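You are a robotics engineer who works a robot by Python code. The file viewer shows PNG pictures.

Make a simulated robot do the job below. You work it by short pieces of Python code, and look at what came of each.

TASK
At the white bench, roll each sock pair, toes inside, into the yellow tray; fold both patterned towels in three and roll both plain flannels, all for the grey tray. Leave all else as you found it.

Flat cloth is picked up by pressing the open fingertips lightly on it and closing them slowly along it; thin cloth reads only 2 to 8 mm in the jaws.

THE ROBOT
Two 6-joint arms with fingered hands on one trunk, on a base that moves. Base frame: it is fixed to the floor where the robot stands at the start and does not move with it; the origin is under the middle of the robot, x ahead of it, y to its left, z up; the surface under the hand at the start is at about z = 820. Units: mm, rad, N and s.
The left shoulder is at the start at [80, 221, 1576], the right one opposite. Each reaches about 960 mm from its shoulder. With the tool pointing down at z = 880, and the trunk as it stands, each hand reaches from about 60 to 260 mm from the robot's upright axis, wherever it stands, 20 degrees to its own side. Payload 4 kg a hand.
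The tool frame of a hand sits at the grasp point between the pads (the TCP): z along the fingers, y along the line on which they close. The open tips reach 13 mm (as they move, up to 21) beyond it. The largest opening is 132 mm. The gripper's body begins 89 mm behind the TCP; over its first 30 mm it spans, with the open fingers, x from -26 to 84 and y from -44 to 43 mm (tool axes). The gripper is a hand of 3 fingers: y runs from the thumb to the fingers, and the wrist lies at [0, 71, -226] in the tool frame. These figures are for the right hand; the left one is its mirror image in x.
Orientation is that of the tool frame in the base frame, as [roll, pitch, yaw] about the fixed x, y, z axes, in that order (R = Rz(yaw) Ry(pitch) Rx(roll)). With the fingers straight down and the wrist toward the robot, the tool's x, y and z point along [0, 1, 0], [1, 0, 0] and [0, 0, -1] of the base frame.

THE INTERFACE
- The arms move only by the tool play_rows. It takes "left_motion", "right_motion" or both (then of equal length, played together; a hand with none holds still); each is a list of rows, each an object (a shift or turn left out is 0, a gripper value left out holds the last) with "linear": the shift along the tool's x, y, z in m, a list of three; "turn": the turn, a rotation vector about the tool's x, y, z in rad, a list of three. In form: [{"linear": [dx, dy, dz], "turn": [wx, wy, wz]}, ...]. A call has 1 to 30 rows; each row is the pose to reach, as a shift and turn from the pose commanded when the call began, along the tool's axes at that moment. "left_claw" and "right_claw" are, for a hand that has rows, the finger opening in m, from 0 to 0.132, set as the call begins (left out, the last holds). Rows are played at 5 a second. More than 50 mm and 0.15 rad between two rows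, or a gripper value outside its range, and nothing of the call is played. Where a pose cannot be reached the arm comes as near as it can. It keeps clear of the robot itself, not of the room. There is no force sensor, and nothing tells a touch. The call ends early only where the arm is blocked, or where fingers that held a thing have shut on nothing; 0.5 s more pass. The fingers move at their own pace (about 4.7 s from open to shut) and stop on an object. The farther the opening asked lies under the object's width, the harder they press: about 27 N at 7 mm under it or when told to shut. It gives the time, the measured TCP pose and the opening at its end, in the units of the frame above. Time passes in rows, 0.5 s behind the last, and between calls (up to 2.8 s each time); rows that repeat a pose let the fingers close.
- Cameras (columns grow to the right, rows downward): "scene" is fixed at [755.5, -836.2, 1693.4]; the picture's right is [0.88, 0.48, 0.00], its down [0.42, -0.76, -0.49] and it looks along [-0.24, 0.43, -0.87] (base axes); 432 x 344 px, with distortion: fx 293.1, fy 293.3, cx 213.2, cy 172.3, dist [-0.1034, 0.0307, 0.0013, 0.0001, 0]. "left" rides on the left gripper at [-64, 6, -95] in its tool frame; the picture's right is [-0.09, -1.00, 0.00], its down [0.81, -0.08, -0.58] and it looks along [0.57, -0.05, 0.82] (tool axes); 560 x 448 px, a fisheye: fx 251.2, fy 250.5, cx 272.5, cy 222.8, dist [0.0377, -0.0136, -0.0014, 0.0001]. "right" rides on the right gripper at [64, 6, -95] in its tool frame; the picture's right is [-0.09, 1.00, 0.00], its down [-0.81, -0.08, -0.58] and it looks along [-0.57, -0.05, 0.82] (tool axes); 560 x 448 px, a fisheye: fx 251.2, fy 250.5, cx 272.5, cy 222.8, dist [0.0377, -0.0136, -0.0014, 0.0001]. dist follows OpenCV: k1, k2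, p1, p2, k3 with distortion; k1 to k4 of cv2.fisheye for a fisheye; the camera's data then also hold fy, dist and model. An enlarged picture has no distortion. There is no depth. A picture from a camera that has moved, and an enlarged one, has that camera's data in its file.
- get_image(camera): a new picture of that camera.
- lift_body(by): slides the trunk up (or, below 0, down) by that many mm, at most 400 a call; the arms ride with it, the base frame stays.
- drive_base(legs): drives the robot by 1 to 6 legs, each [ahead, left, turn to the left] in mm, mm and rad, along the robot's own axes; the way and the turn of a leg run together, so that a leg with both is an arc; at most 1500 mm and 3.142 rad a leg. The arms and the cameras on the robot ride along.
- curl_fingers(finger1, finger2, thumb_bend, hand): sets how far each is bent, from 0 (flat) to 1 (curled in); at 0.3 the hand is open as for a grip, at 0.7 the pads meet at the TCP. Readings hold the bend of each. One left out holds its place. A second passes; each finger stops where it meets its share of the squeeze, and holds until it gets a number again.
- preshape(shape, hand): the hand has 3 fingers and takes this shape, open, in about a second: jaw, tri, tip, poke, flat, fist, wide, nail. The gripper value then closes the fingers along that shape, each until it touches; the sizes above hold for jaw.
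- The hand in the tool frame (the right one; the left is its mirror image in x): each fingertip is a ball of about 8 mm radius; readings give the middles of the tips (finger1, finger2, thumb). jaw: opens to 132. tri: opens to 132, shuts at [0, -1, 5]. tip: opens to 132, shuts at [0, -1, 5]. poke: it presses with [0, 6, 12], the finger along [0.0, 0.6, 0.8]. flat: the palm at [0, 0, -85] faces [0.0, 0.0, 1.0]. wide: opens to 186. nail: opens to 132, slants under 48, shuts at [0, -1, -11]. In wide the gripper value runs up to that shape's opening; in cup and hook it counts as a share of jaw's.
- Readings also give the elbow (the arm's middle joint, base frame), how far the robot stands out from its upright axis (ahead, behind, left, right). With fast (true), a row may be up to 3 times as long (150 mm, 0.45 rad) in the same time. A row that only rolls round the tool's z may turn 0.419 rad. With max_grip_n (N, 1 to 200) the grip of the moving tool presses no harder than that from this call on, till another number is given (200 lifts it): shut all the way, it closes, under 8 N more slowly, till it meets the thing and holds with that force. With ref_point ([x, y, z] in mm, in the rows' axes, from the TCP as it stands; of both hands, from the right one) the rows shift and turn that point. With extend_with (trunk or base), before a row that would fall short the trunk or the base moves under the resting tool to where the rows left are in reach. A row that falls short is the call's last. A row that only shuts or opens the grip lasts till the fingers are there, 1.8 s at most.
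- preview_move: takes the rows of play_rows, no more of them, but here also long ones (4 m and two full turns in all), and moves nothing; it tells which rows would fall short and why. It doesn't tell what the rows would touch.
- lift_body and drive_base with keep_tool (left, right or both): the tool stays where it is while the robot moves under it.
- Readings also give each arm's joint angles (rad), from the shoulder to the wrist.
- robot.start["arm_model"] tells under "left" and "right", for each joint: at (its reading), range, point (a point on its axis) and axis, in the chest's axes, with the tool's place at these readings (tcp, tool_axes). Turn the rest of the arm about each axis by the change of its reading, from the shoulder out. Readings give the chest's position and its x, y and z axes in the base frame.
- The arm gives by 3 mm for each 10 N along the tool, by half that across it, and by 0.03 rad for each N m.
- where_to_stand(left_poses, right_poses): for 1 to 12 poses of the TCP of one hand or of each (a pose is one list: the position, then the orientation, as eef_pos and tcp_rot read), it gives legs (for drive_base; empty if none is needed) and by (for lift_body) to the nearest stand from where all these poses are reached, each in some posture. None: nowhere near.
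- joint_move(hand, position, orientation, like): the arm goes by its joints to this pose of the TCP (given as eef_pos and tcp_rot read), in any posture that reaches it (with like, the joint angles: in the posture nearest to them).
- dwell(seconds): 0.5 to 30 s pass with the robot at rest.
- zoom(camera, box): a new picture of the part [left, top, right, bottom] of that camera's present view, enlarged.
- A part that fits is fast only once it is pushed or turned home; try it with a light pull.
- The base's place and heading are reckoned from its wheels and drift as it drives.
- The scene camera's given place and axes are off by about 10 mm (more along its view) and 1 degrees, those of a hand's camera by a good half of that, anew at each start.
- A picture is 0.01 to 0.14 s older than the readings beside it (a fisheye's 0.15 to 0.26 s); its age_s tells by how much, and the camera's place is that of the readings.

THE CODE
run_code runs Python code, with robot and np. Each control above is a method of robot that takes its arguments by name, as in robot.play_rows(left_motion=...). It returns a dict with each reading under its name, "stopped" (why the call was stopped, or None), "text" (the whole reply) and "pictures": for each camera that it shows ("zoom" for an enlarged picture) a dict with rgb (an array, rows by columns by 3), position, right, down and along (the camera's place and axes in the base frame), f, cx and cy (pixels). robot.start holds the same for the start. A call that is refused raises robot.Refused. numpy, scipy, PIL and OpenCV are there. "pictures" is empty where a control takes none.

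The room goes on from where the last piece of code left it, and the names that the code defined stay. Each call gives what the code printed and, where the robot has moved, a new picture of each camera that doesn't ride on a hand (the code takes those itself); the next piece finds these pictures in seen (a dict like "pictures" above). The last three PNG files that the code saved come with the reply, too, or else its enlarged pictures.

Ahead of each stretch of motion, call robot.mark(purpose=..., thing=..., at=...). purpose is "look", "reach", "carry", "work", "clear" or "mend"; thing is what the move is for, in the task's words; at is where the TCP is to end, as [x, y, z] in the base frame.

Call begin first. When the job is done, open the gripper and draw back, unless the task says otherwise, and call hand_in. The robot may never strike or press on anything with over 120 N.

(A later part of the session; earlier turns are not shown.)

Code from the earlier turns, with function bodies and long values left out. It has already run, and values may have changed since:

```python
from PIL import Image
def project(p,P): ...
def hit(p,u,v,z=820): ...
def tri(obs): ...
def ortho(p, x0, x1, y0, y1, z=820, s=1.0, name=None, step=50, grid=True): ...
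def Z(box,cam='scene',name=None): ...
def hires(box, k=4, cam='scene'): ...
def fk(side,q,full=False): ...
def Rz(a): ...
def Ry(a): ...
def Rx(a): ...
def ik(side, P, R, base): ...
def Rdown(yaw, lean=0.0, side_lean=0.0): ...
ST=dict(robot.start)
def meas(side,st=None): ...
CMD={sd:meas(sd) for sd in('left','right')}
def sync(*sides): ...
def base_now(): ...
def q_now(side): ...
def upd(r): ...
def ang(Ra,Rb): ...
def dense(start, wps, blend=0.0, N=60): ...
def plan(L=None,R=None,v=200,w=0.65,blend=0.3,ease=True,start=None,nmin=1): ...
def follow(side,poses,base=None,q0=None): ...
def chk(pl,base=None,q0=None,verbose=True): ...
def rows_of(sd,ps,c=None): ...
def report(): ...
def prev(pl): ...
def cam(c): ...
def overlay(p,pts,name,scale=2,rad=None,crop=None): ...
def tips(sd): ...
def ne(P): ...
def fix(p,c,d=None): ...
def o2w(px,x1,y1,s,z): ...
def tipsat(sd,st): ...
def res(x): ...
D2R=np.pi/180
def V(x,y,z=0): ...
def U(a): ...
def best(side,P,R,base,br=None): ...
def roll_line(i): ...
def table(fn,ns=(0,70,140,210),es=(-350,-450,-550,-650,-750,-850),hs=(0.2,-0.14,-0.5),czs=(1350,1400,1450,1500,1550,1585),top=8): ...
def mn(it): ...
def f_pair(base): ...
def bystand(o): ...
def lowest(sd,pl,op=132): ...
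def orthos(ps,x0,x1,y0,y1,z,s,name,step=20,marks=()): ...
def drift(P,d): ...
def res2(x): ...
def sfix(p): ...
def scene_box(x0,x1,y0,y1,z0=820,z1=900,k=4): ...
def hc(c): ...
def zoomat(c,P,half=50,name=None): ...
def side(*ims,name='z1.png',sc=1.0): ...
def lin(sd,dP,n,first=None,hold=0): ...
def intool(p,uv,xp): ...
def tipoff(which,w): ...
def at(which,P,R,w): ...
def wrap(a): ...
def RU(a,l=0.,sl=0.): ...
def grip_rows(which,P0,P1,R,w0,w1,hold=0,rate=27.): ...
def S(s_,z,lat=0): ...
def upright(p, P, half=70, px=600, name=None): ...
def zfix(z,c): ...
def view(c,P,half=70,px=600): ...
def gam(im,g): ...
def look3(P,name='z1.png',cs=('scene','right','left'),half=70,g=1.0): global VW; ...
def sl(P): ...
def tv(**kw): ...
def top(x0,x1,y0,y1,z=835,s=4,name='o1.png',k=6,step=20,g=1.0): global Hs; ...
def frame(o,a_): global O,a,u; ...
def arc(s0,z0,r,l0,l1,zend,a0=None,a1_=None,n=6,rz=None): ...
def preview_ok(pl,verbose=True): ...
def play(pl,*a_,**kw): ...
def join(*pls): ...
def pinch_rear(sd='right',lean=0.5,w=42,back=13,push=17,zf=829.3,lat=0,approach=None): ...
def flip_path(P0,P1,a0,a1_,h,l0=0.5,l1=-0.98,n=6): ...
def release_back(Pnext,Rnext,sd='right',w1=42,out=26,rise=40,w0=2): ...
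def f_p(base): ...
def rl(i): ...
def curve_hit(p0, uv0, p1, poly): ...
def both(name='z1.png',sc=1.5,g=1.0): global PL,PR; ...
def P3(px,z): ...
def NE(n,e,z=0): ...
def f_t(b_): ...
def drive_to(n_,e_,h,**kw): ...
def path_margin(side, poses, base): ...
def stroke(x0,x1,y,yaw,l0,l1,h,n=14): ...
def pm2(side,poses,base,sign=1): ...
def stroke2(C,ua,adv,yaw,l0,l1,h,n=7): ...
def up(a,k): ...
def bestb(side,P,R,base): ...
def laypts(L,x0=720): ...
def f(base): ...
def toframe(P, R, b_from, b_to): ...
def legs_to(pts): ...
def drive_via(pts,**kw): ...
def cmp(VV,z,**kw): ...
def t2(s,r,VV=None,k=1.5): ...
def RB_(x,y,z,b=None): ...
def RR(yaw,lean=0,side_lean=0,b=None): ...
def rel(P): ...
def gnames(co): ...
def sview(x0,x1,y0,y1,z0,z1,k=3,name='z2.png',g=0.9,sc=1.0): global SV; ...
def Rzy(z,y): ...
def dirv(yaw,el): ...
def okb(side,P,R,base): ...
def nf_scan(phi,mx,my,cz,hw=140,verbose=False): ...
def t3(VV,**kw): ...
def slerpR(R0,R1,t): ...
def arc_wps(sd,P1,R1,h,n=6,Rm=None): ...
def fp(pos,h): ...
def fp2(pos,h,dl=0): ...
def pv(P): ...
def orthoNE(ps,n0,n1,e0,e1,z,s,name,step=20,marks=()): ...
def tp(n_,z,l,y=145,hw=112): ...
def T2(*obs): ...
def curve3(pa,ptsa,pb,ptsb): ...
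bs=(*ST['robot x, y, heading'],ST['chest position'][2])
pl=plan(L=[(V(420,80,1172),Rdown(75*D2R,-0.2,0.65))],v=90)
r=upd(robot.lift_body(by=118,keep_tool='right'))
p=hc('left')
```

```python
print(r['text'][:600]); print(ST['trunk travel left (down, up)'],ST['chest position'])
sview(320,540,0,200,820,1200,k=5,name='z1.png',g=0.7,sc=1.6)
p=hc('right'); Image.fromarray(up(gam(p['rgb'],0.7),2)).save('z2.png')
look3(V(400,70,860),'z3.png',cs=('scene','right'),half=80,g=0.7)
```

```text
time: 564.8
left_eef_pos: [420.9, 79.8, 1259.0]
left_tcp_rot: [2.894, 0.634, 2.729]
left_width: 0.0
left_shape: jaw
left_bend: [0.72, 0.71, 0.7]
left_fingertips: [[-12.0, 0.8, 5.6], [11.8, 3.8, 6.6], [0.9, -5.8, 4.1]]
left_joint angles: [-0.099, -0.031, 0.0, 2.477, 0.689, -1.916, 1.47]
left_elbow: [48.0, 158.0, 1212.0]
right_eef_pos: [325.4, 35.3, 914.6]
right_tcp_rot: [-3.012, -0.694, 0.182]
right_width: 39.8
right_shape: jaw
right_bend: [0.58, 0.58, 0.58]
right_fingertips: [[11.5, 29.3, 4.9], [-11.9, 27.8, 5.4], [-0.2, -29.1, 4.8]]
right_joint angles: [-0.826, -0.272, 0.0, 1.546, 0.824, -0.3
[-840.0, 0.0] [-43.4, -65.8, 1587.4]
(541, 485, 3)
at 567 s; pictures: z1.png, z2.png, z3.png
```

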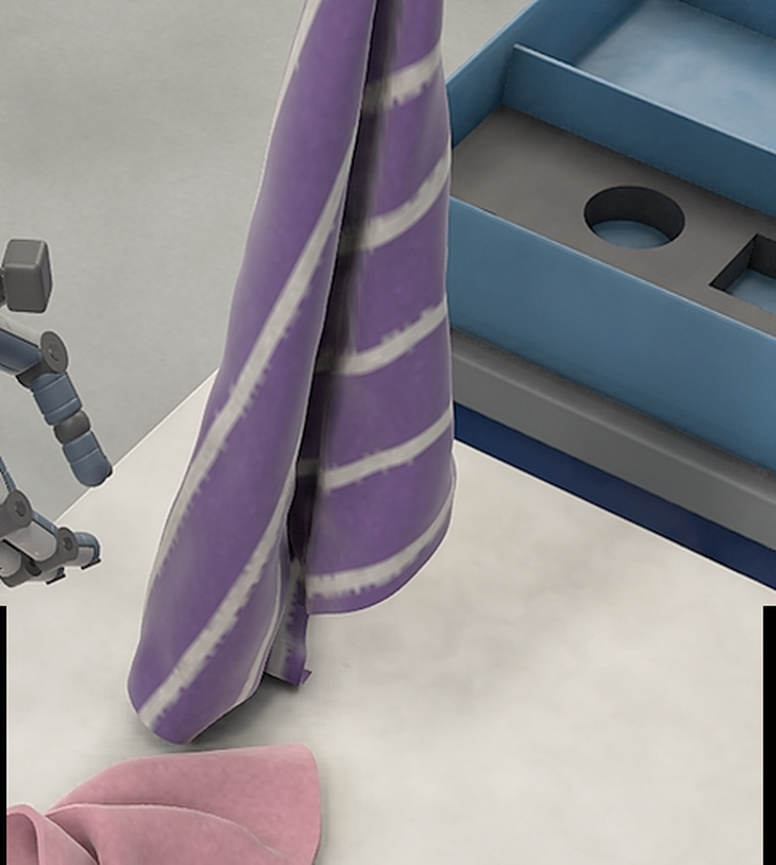

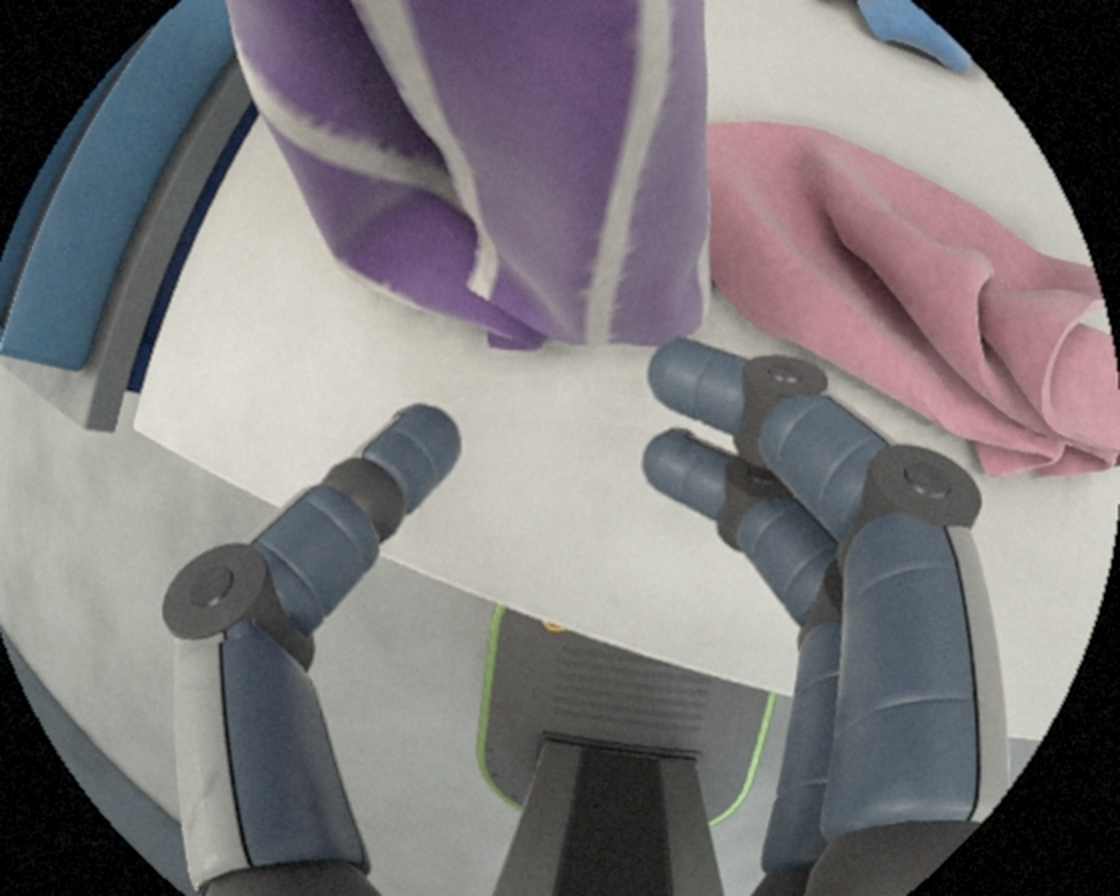

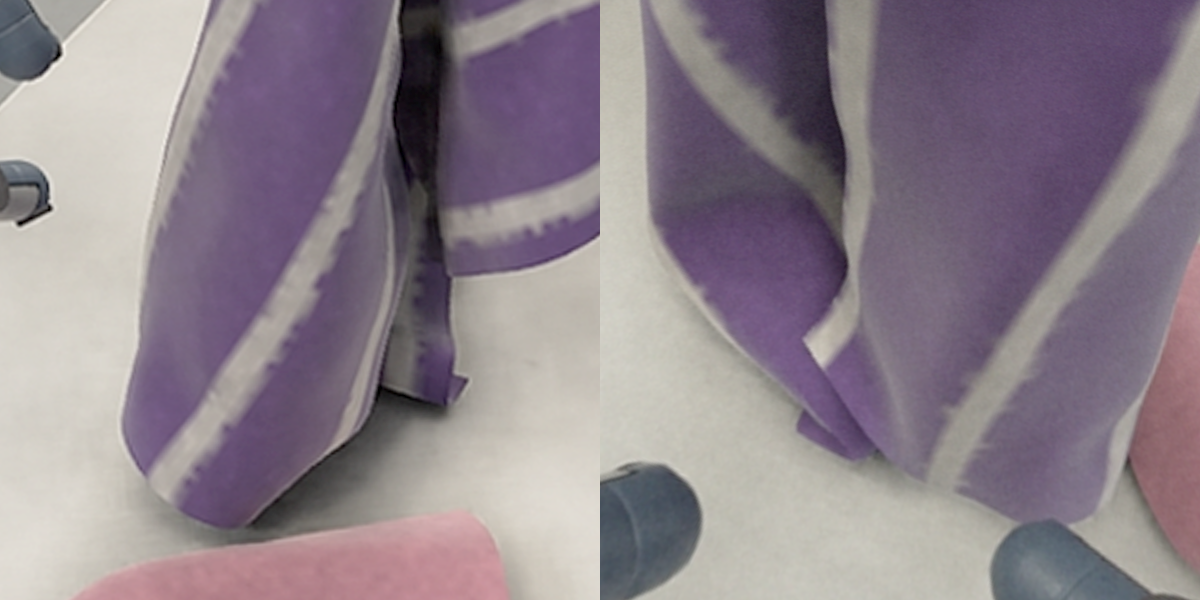

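```python
print('stripe2 end',t3(VW,scene=(165,487),right=(945,483)))
print('stripe3 end',t3(VW,scene=(345,440),right=(1105,500)))
for z in (825,835,845,855,865):
    P=hit(VW['right'],205,343,z); print(P.round(),project(VW['scene'],P).round(),np.linalg.norm(P-meas('left')[0]).round())
E=curve3(VW['right'],[(830,370),(860,425),(900,462),(1000,505),(1070,522)],VW['scene'],[(135,350),(122,420),(135,460),(165,500),(200,522),(235,528),(290,485),(345,445)])
print('stripe2');E=curve3(VW['right'],[(970,420),(1020,340),(1090,220),(1160,100)],VW['scene'],[(165,487),(220,410),(280,310),(330,220),(375,110),(395,20)])
```

```text
stripe2 end (array([375.6,  38.6, 810.8]), array([2., 2.]))
stripe3 end (array([407.8,  15.1, 847.4]), array([26.9, 26.9]))
[389.  98. 825.] [300. 323.] 436.0
[385.  94. 835.] [282. 301.] 426.0
[382.  90. 845.] [265. 279.] 416.0
[378.  86. 855.] [247. 257.] 406.0
[374.  82. 865.] [229. 235.] 397.0
[400.5 101.1 779.5] [0. 0.] 198
[389.4  80.6 775.2] [0.1 0.1] 165
[384.3  60.2 778.3] [0. 0.] 141
[374.5  22.5 829.8] [0. 0.] 64
[376.8   7.4 846.9] [2.4 2.4] 56
stripe2
[388.1  40.  838.7] [0.1 0.1] 36
[401.   36.2 868.9] [0. 0.] 62
[415.2  32.8 903.6] [0.1 0.1] 95
[425.4  30.2 929.7] [0.1 0.1] 122
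at 567 s; pictures: none, as the robot has not moved
```

```python
bs=(*ST['robot x, y, heading'],ST['chest position'][2])
for x_ in (420,450):
  for yaw in (130,145,155):
    print(x_,yaw,[['%.2f'%bestb('left',V(x_,90,1295),Rdown(yaw*D2R,ln,sl_),bs) for ln in (0.2,0.4,0.6)] for sl_ in (0,0.3)])
```

```text
420 130 [['0.14', '0.14', '0.14'], ['0.05', '0.01', '0.01']]
420 145 [['0.12', '0.06', '0.03'], ['0.04', '-0.02', '-0.04']]
420 155 [['0.04', '0.02', '-0.02'], ['0.06', '-0.01', '-0.04']]
450 130 [['0.17', '0.23', '0.22'], ['0.13', '0.09', '0.08']]
450 145 [['0.16', '0.14', '0.11'], ['0.13', '0.06', '0.03']]
450 155 [['0.05', '0.09', '0.06'], ['0.15', '0.07', '0.03']]
at 567 s; pictures: none, as the robot has not moved
```

```python
robot.mark(purpose='carry',thing='purple striped towel',at=[450,100,1292])
pl=plan(L=[(V(450,100,1292),Rdown(148*D2R,0.3,0.1))],v=90,w=0.6); chk(pl)
play(pl)
```

```text
left rows 15 min margin 0.10 at 0 [-0.1  -0.02  2.47  0.69 -1.91  1.49] end [-0.08  0.12  2.44  0.37 -1.6   2.79] max dq 0.11 elbow zmin 1212
  left [ 449.4   99.9 1292.8] err [-0.6 -0.1  0.8] 0.007 w 0.0 q [-0.09  0.12  2.45  0.36 -1.61  2.79] |  right [325.   35.3 914.9] err [-0.4  0.   0.3] 0.000 w 39.8 q [-0.83 -0.27  1.55  0.82 -0.39  1.33] | t 570.8
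at 571 s; pictures: scene
```

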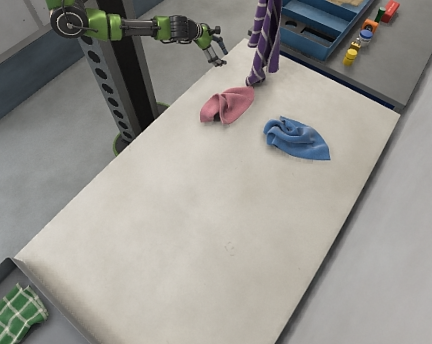

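```python
sview(320,560,0,200,820,1200,k=5,name='z1.png',g=0.7,sc=1.6)
p=hc('right'); Image.fromarray(up(gam(p['rgb'],0.7),2)).save('z2.png')
look3(V(420,80,870),'z3.png',cs=('scene','right'),half=90,g=0.7)
```

```text
(553, 517, 3)
at 573 s; pictures: z1.png, z2.png, z3.png
```

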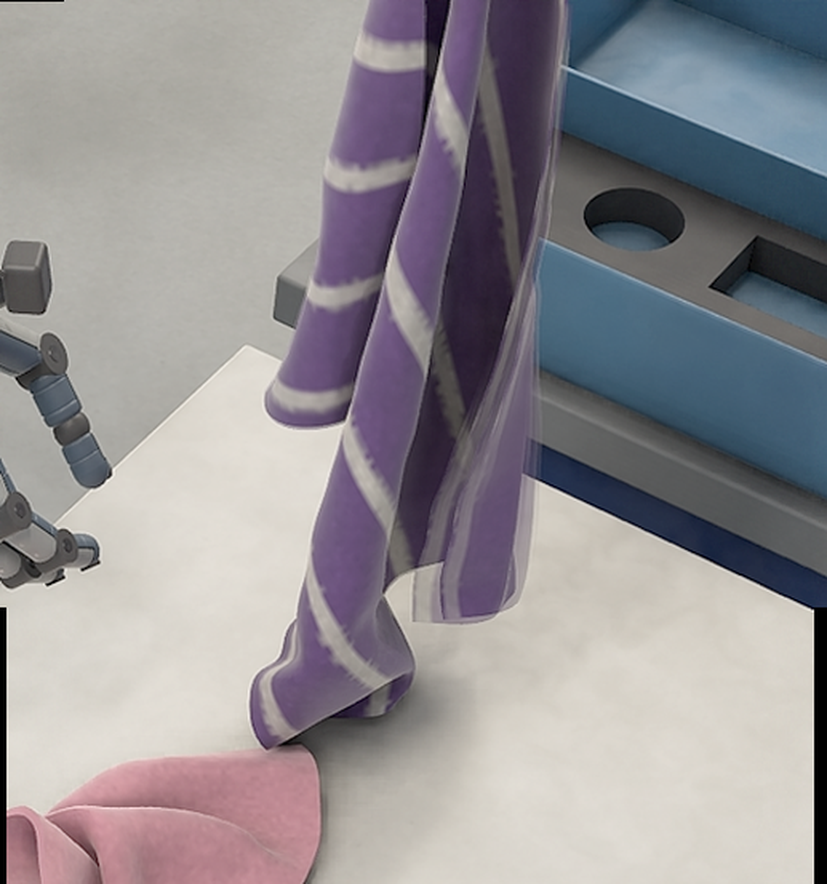

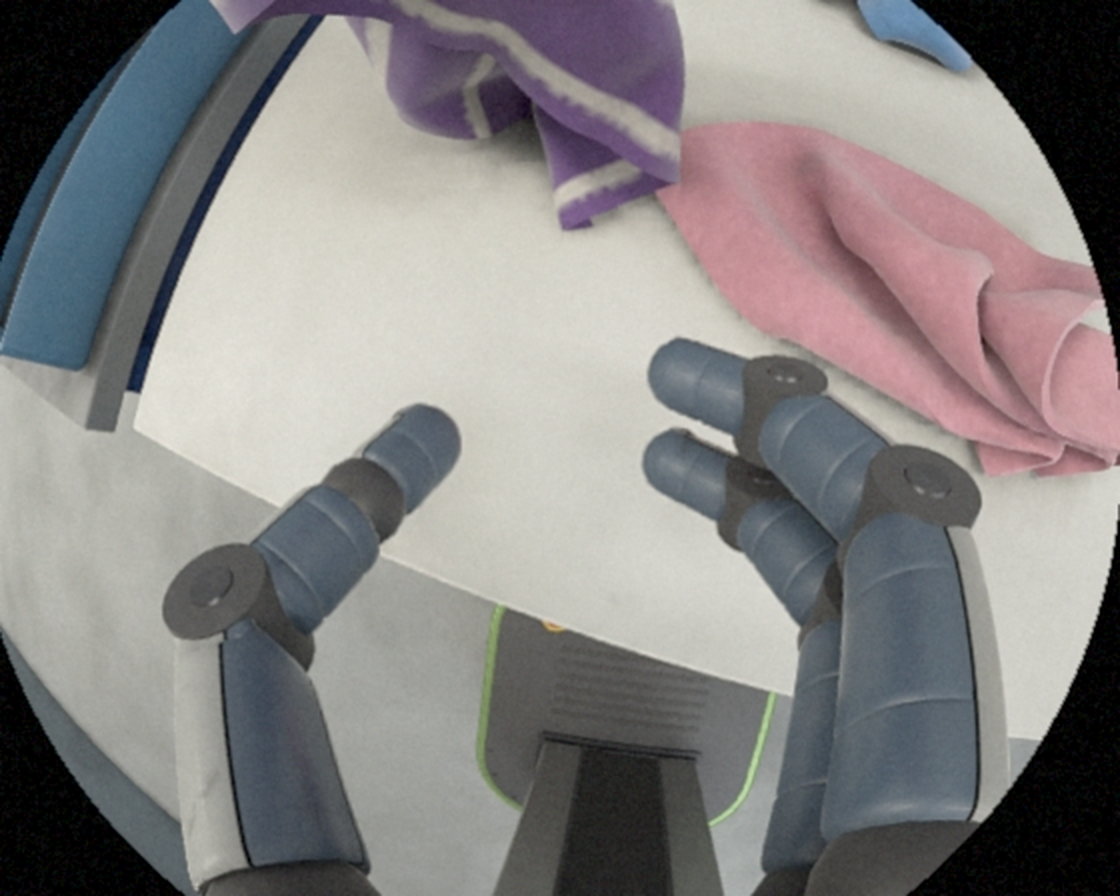

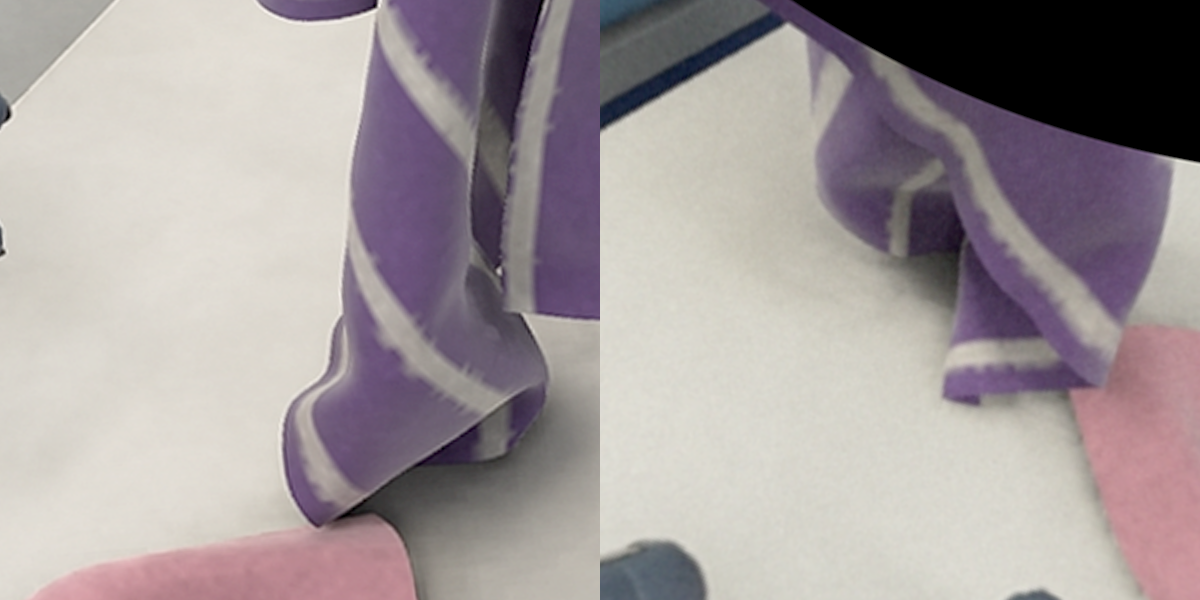

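```python
p=hc('right'); Image.fromarray(up(gam(p['rgb'][:150,60:400],0.7),3)).save('z2.png')
sview(330,560,0,220,950,1300,k=5,name='z1.png',g=0.7,sc=1.6)
for z in (960,980,990,1000,1010):
    P=hit(p,118,15,z); print(P.round(),(project(SV,P)*1.6).round(),np.linalg.norm(P-meas('left')[0]).round())
print(p['position'])
pL=hc('left'); Image.fromarray(up(gam(pL['rgb'],0.7),2)).save('z3.png')
```

```text
(427, 561, 3)
[409. 125. 960.] [289. 395.] 336.0
[379.  90. 980.] [204. 381.] 321.0
[364.  73. 990.] [159. 373.] 316.0
[ 349.   55. 1000.] [114. 366.] 313.0
[ 334.   38. 1010.] [ 67. 358.] 312.0
[ 319.15022036   20.48777009 1019.96772615]
at 573 s; pictures: z2.png, z1.png, z3.png
```

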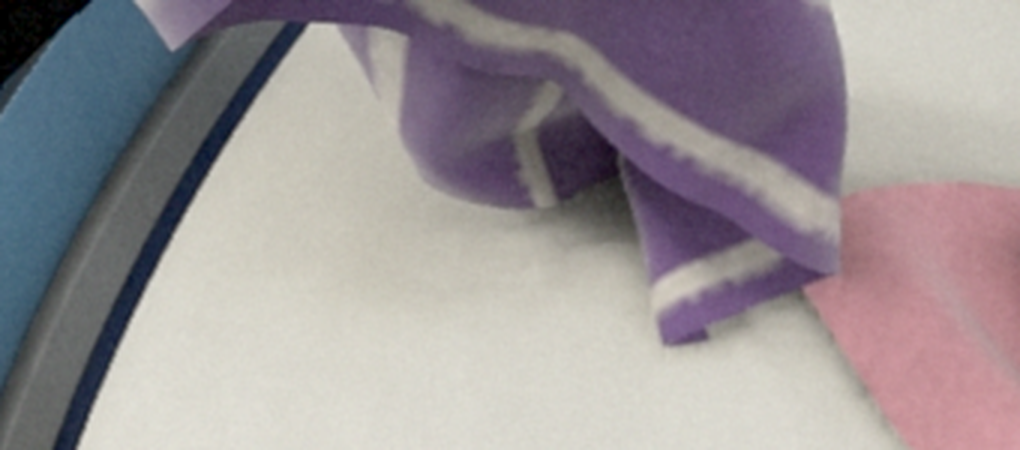

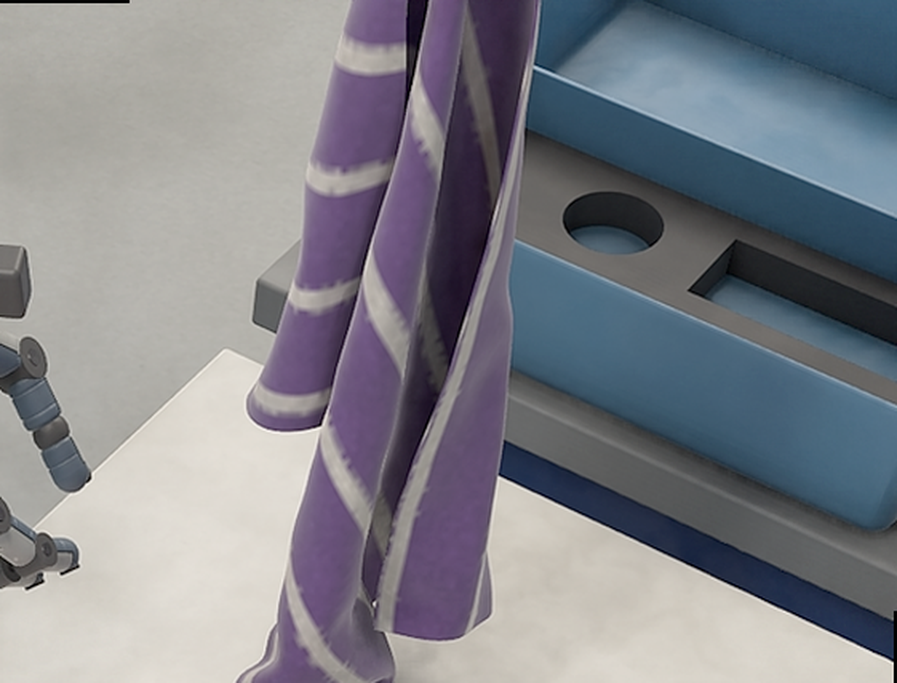

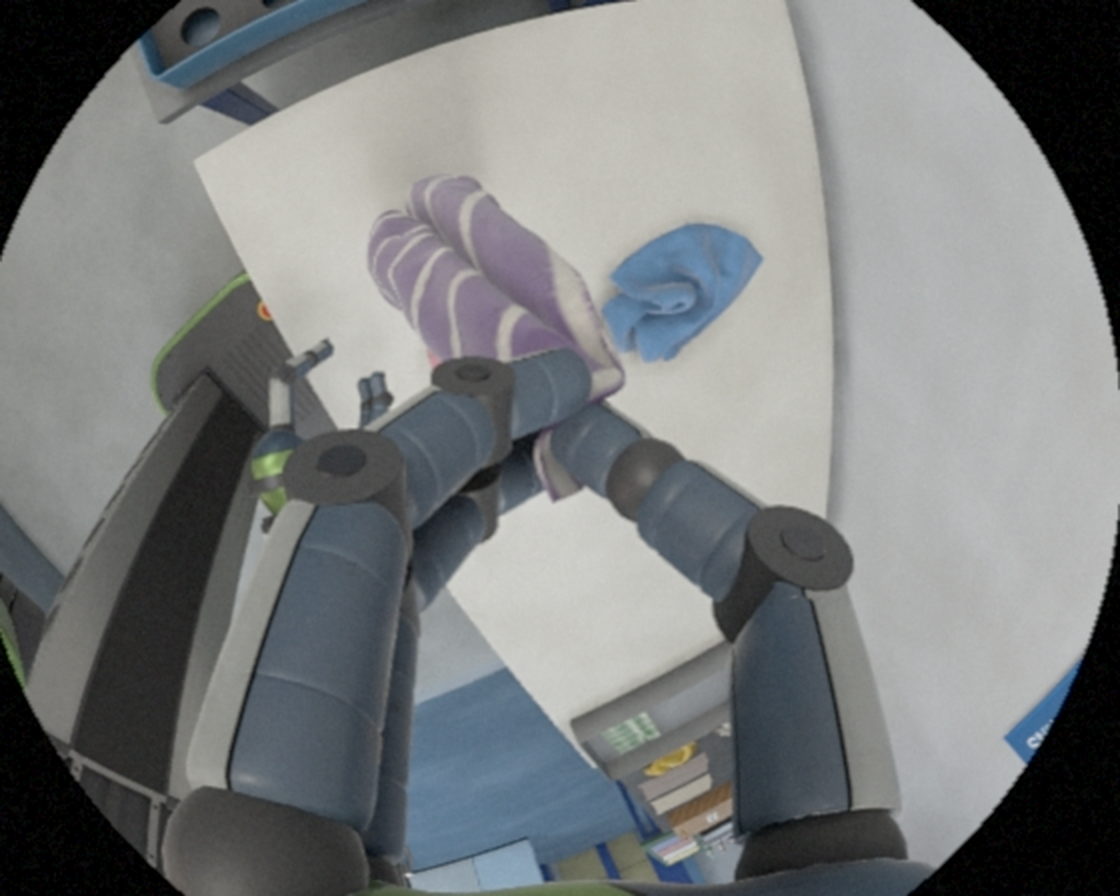

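```python
for z in (850,860,870,880):
    P=hit(SV,379/1.6,630/1.6,z); print(P.round(),np.linalg.norm(P-meas('left')[0]).round(),(project(pL,P)*2).round(),(project(p,P)*2).round())
look3(V(470,70,860),'z1.png',cs=('scene','right'),half=90,g=0.7)
print('bulk tip',t3(VW,scene=(0,0),right=(0,0)))
```

```text
[475. 120. 850.] 444.0 [425. 206.] [452.  97.]
[478. 109. 860.] 434.0 [435. 214.] [471.  77.]
[481.  98. 870.] 424.0 [444. 222.] [491.  55.]
[485.  87. 880.] 415.0 [454. 230.] [513.  32.]
bulk tip (array([383.3,  64.1, 975.4]), array([14.8, 14.8]))
at 573 s; pictures: z1.png
```

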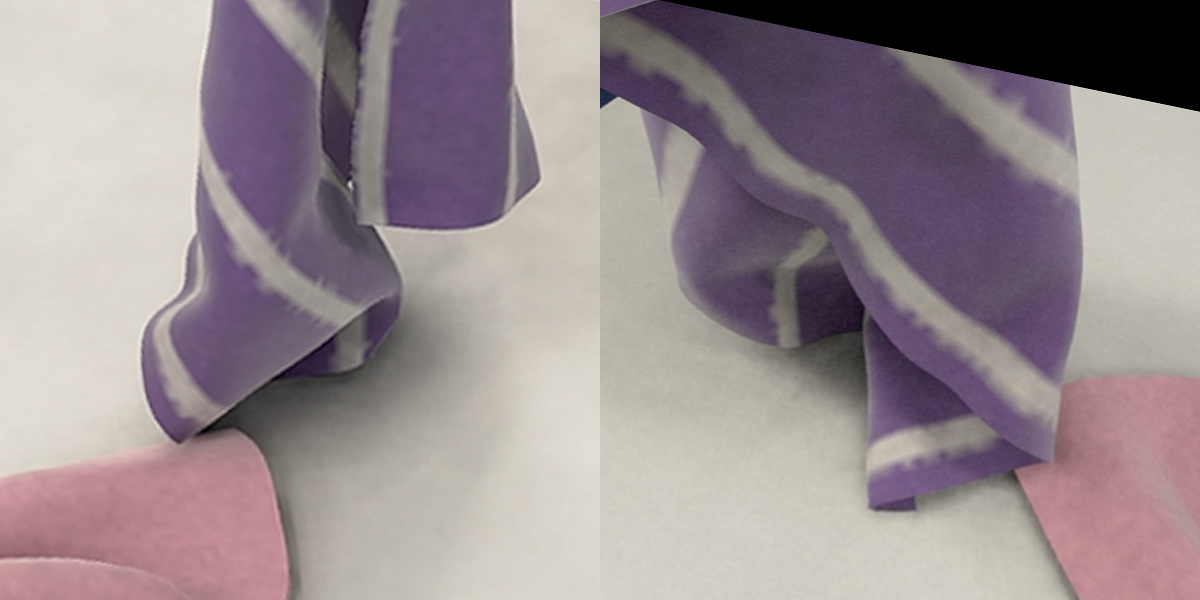

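```python
Bp=V(490,110,878)
for cz in (1587,1550,1520):
    b_=(bs[0],bs[1],bs[2],cz); print('cz',cz,'left %.2f'%bestb('left',*CMD['left'],b_))
    for hd in (45,60,75):
        print('  ',hd,['%.2f'%bestb('right',Bp-Rdown((hd-90)*D2R,0,-s_)[:,2]*5,Rdown((hd-90)*D2R,0,-s_),b_) for s_ in (0.6,0.8,1.0,1.2)])
```

```text
cz 1587 left 0.13
   45 ['0.46', '0.46', '-1.00', '-1.00']
   60 ['-1.00', '-1.00', '-1.00', '-1.00']
   75 ['-1.00', '-1.00', '-1.00', '-1.00']
cz 1550 left 0.10
   45 ['0.72', '0.73', '0.64', '-1.00']
   60 ['0.52', '0.52', '-1.00', '-1.00']
   75 ['-1.00', '-1.00', '-1.00', '-1.00']
cz 1520 left 0.08
   45 ['0.83', '0.89', '0.82', '-1.00']
   60 ['0.63', '0.70', '0.63', '-1.00']
   75 ['0.44', '0.41', '-1.00', '-1.00']
at 573 s; pictures: none, as the robot has not moved
```

```python
print('fold tip',t3(VW,scene=(180,441),right=(1053,460)))
zr=zfix(zoomat('right',V(440,65,830),50),'right')
orthos([zr],380,520,0,140,z=824,s=6,name='z1.png',step=10)
print(hit(VW['right'],272,508,824),hit(VW['right'],315,505,822),hit(VW['right'],416,468,824))
```

```text
fold tip (array([446.8,  18.3, 838.4]), array([3.7, 3.7]))
[421.05288878  62.27437117 824.        ] [426.92003323  51.09675997 822.        ] [447.06491505  25.61429834 824.        ]
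at 573 s; pictures: z1.png
```

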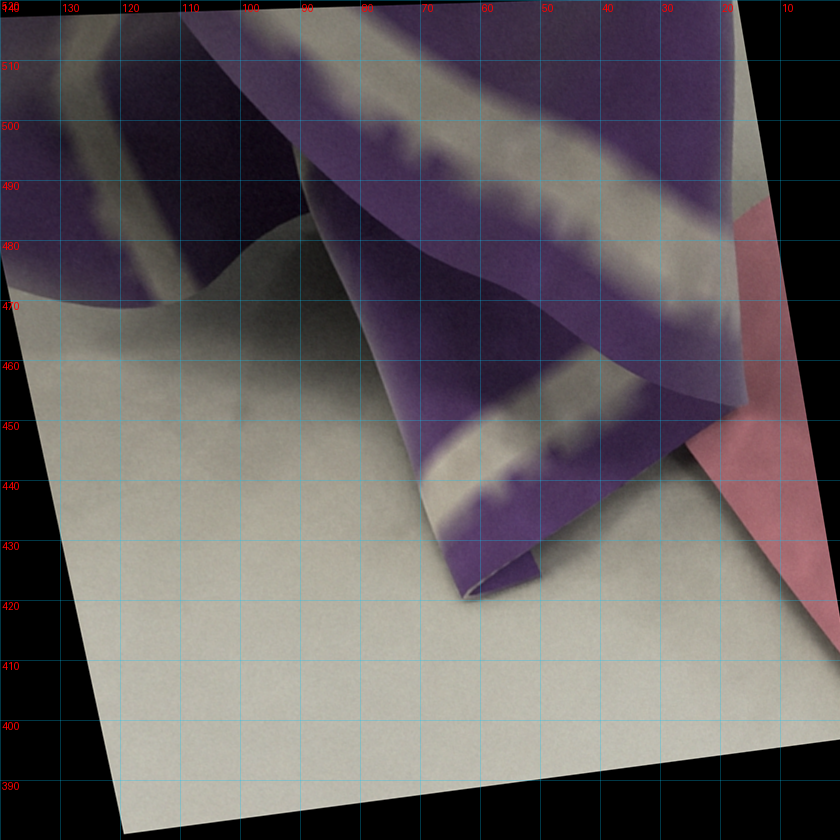

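```python
for x_ in (490,510,530):
    print(x_,[['%.2f'%bestb('left',V(x_,115,1347),Rdown(yaw*D2R,ln,0.05),bs) for ln in (0.3,0.45,0.6)] for yaw in (140,148)])
robot.mark(purpose='carry',thing='purple striped towel',at=[505,115,1347])
pl=plan(L=[(V(505,115,1347),Rdown(145*D2R,0.42,0.05))],R=[(V(370,40,915),Rdown(-75*D2R,0.05,-0.85))],v=70,w=0.5); chk(pl)
play(pl,rc=56)
```

```text
490 [['0.23', '0.22', '0.19'], ['0.15', '0.17', '0.14']]
510 [['0.25', '0.28', '0.25'], ['0.17', '0.19', '0.20']]
530 [['0.26', '0.30', '0.31'], ['0.18', '0.20', '0.25']]
left rows 9 min margin 0.13 at 0 [-0.08  0.13  2.44  0.37 -1.61  2.79] end [ 0.04  0.31  2.32  0.59 -1.61  2.79] max dq 0.04 elbow zmin 1221
right rows 9 min margin 0.88 at 0 [-0.81 -0.27  1.54  0.85 -0.41  1.3 ] end [-0.78 -0.21  1.43  1.01 -0.3   1.  ] max dq 0.05 elbow zmin 1212
  left [ 504.1  115.4 1347.9] err [-0.9  0.4  0.9] 0.006 w 0.0 q [ 0.04  0.31  2.34  0.59 -1.62  2.79] |  right [369.7  39.9 915.2] err [-0.3 -0.1  0.2] 0.004 w 55.2 q [-0.79 -0.21  1.43  1.   -0.28  1.02] | t 575.5
at 576 s; pictures: scene
```

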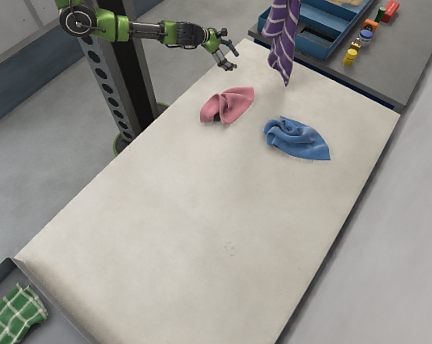

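```python
sview(380,620,0,220,820,1200,k=5,name='z1.png',g=0.7,sc=1.6)
p=hc('right'); Image.fromarray(up(gam(p['rgb'],0.7),2)).save('z2.png')
look3(V(490,90,870),'z3.png',cs=('scene','right'),half=90,g=0.7)
```

```text
(587, 555, 3)
at 580 s; pictures: z1.png, z2.png, z3.png
```

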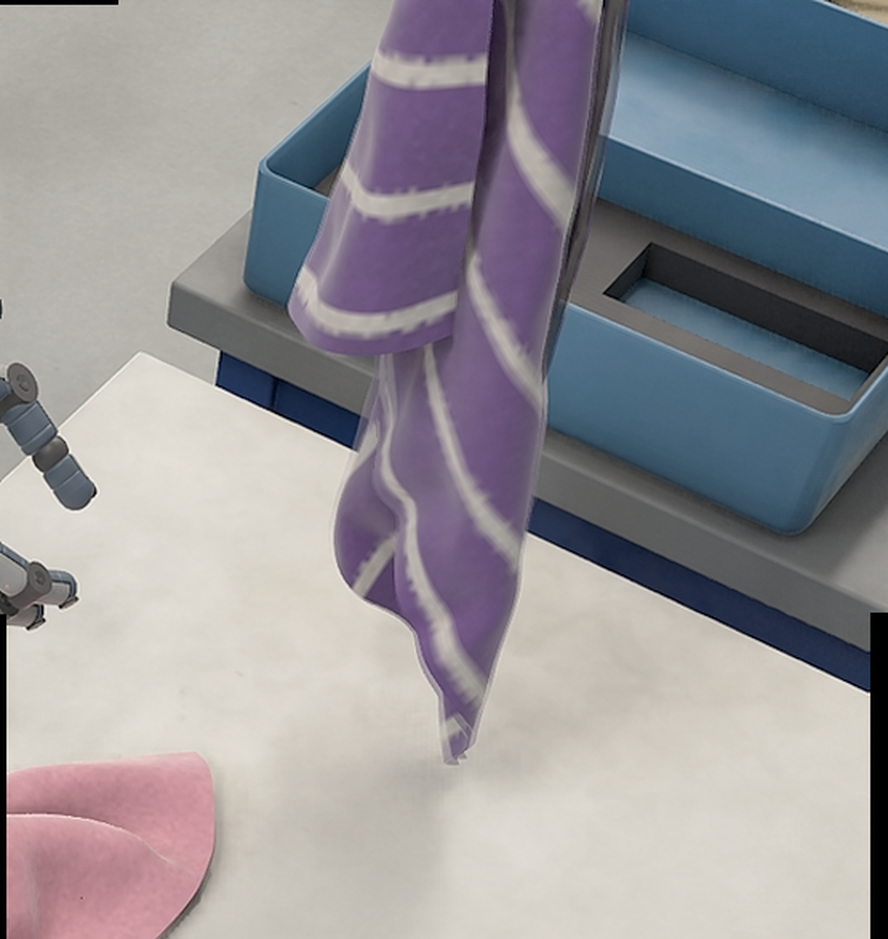

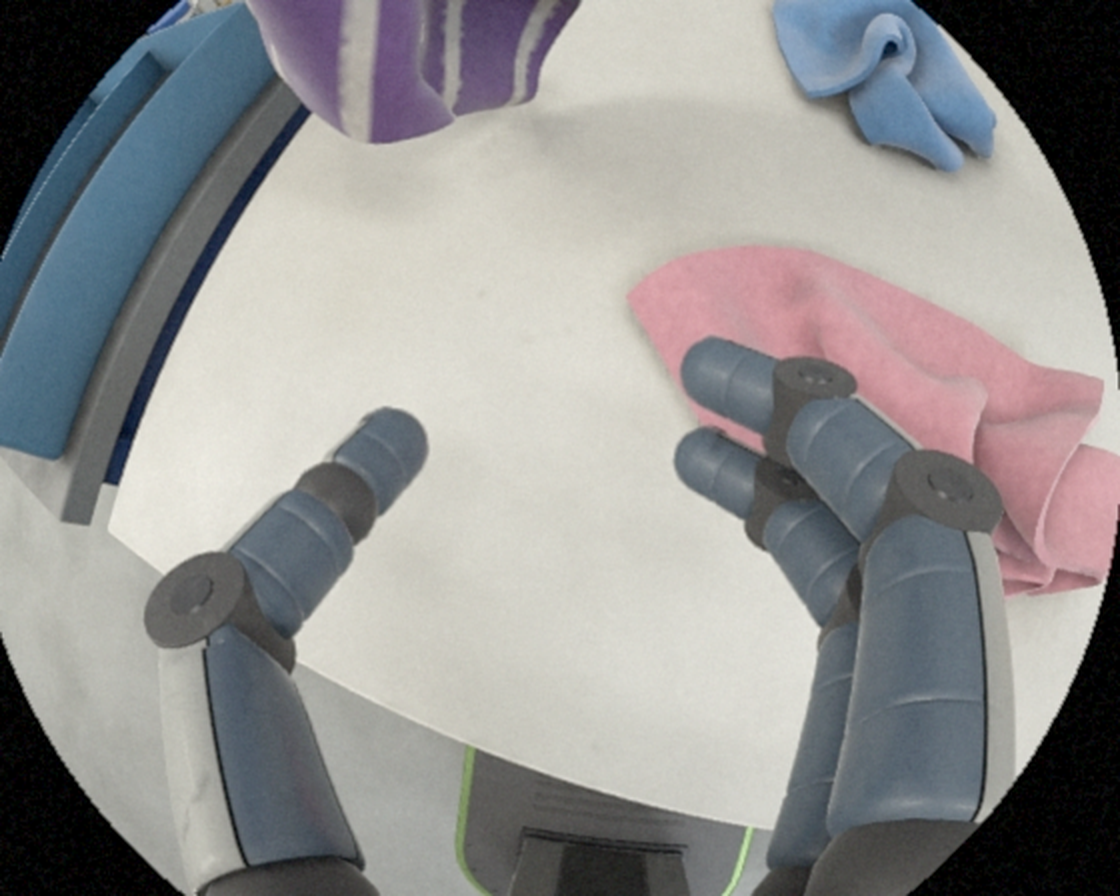

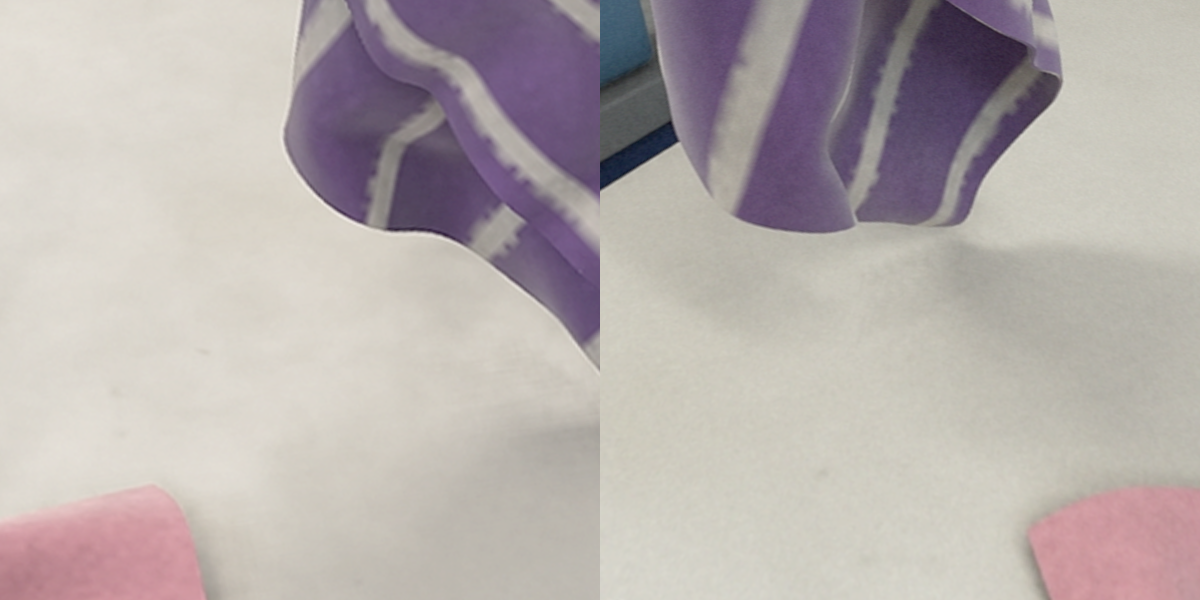

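```python
sview(400,640,0,240,820,1300,k=5,name='z1.png',g=0.7,sc=1.5)
look3(V(540,100,860),'z3.png',cs=('scene','right'),half=90,g=0.7)
pL=hc('left'); Image.fromarray(up(gam(pL['rgb'],0.7),2)).save('z2.png'); print(ST['time'])
```

```text
(597, 632, 3)
575.5
at 580 s; pictures: z1.png, z3.png, z2.png
```

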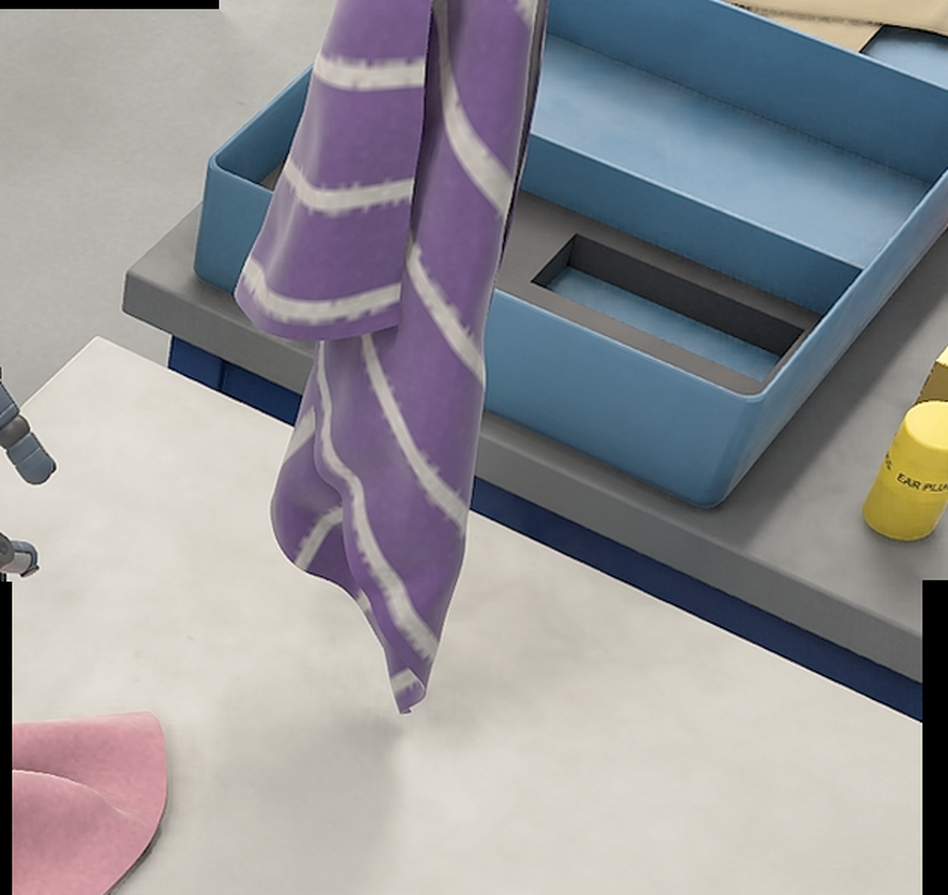

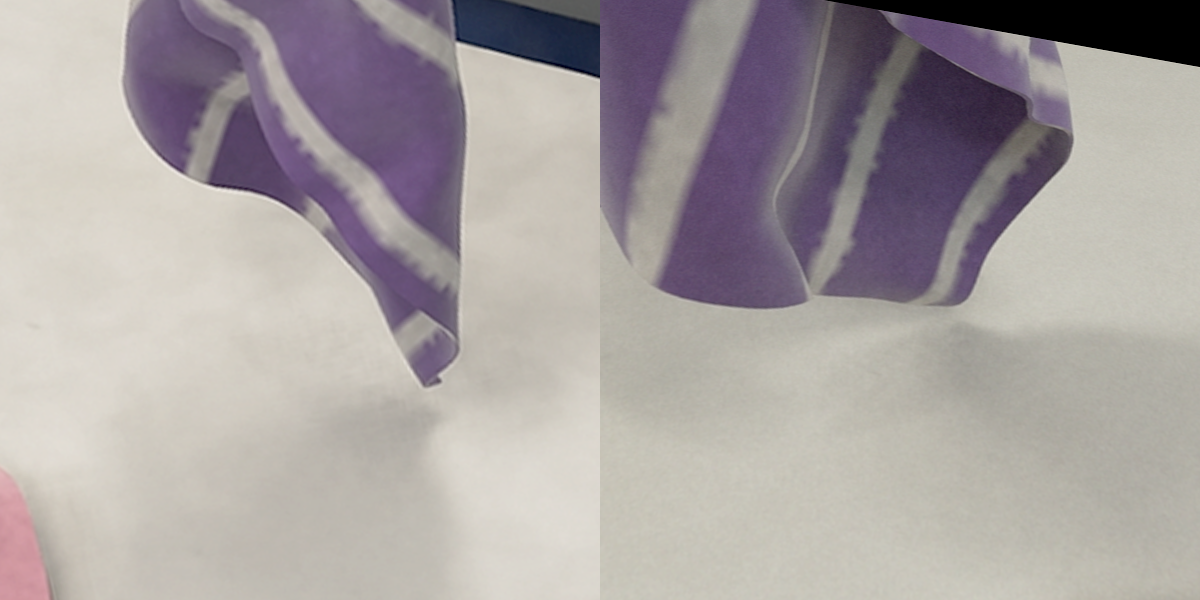

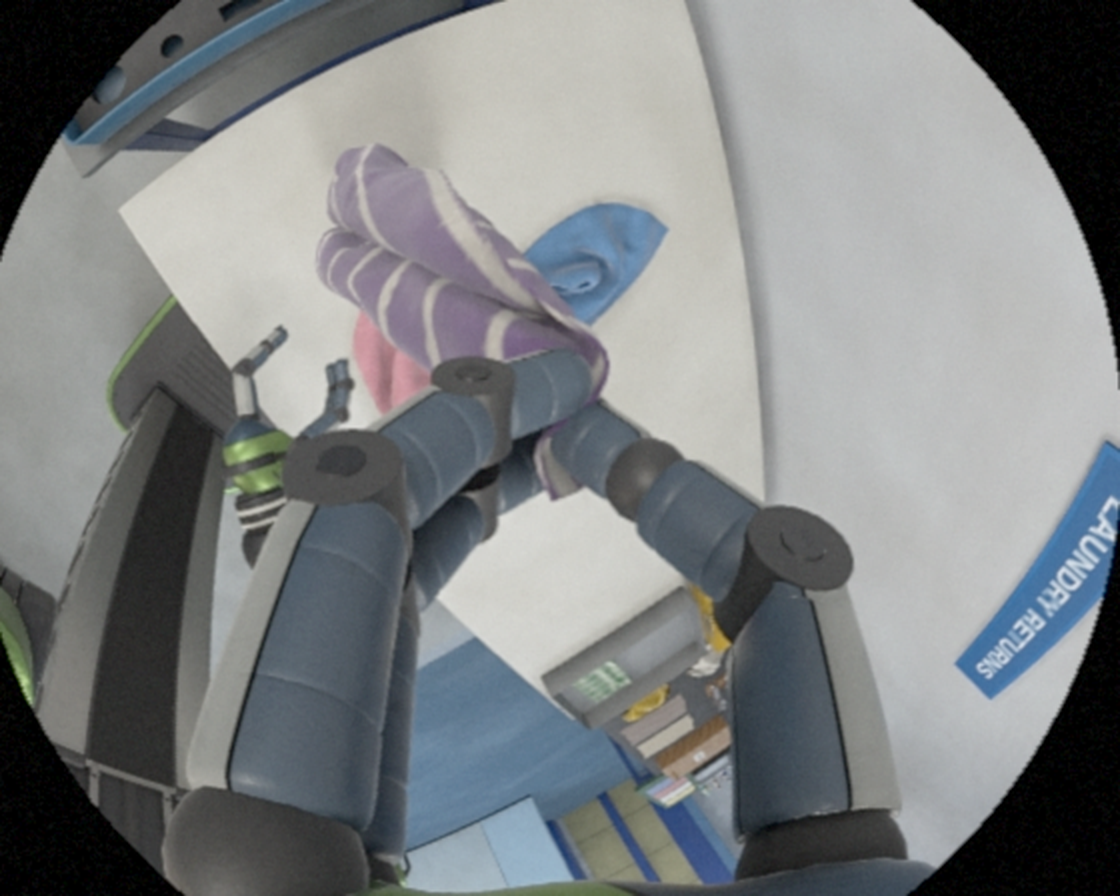

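```python
print('bottom',t3(VW,scene=(428,387),right=(965,303)))
print('fold',t3(VW,scene=(459,350),right=(1070,148)))
print('fold2',t3(VW,scene=(420,312),right=(1030,120)))
print('stripe2 end',t3(VW,scene=(315,220),right=(922,302)), t3(VW,scene=(198,180),right=(815,295)), t3(VW,scene=(315,220),right=(815,295)), t3(VW,scene=(198,180),right=(650,285)))
for z in (825,840,855,870):
    P=hit(VW['scene'],428,387,z); print(P.round(),project(VW['right'],P).round(),np.linalg.norm(P-meas('left')[0]).round())
for z in (825,840,855,870,885):
    P=hit(VW['right'],470,148,z); print(P.round(),project(VW['scene'],P).round())
```

```text
bottom (array([579.9,  92.7, 835.5]), array([3.4, 3.4]))
fold (array([597. ,  62.7, 887.7]), array([2.1, 2.1]))
fold2 (array([584.9,  71.2, 897.6]), array([6.3, 6.3]))
stripe2 end (array([538.2,  99.9, 875.2]), array([13.7, 13.7])) (array([504.7, 111.4, 886.8]), array([3.1, 3.1])) (array([536.1, 128.7, 861.3]), array([4.4, 4.4])) (array([498.3, 149.8, 870.8]), array([10.4, 10.4]))
[578. 108. 825.] [316. 311.] 528.0
[582.  93. 840.] [362. 282.] 514.0
[585.  77. 855.] [412. 251.] 501.0
[588.  61. 870.] [466. 217.] 488.0
[722.  83. 825.] [885. 522.]
[693.  79. 840.] [789. 480.]
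[664.  74. 855.] [692. 437.]
[635.  70. 870.] [593. 393.]
[606.  65. 885.] [493. 349.]
at 580 s; pictures: none, as the robot has not moved
```

```python
b1=(*NE(0,-600)[:2],-0.14,1587); b2=(*b1[:3],1500)
for (x_,y_) in ((600,-100),(600,-50),(640,-100),(640,0),(600,0)):
    print(x_,y_,[['%.2f'%bestb('left',RB_(x_,y_,1415,b1),RR(yaw,ln,0.05,b1),b1) for ln in (0.4,0.6,0.8)] for yaw in (115,125,135)])
print(rel(CMD['left'][0]))
```

```text
600 -100 [['0.26', '0.30', '0.38'], ['0.15', '0.17', '0.23'], ['0.03', '0.04', '0.08']]
600 -50 [['0.28', '0.32', '0.40'], ['0.17', '0.20', '0.27'], ['0.07', '0.08', '0.13']]
640 -100 [['0.32', '0.36', '0.44'], ['0.19', '0.22', '0.29'], ['0.07', '0.08', '0.13']]
640 0 [['0.36', '0.41', '0.49'], ['0.25', '0.29', '0.37'], ['0.14', '0.16', '0.23']]
600 0 [['0.30', '0.34', '0.43'], ['0.20', '0.23', '0.31'], ['0.10', '0.12', '0.18']]
[ 558.00408874  149.90092378 1347.        ]
at 580 s; pictures: none, as the robot has not moved
```

```python
robot.mark(purpose='carry',thing='purple striped towel',at=[float(x) for x in RB_(600,-60,1415,b1)])
pl=plan(L=[(RB_(595,110,1412),RR(140,0.5,0.05)),(RB_(600,-60,1416),RR(133,0.5,0.05))],R=[(RB_(400,20,985),RR(-90,0.05,-0.55)),(RB_(420,-290,1010),RR(-120,0.05,-0.1))],v=130,w=0.5); chk(pl)
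play(pl,rc=34)
drive_via([(0,-590,-0.14)])
sview(380,720,-850,-550,820,1250,k=3,name='z1.png',g=0.7,sc=1.3)
```

```text
left rows 18 min margin 0.08 at 17 [-0.39  0.58  2.08  0.36 -1.49  2.92] end [-0.39  0.58  2.08  0.36 -1.49  2.92] max dq 0.05 elbow zmin 1244
right rows 18 min margin 0.45 at 17 [ 0.43 -0.19  1.93  0.73 -1.56  1.68] end [ 0.43 -0.19  1.93  0.73 -1.56  1.68] max dq 0.24 elbow zmin 1212
  left [ 557.1  -91.8 1416.8] err [-1.2  0.5  0.8] 0.004 w 0.0 q [-0.39  0.57  2.1   0.36 -1.5   2.92] |  right [ 389.2 -333.  1009.6] err [-1.7 -1.3 -0.4] 0.006 w 34.1 q [ 0.44 -0.21  1.94  0.74 -1.55  1.68] | t 585.1
drive None [-75.5, -581.4, -0.137] [   6. -586.] 589.0
(768, 851, 3)
at 590 s; pictures: scene, z1.png
```

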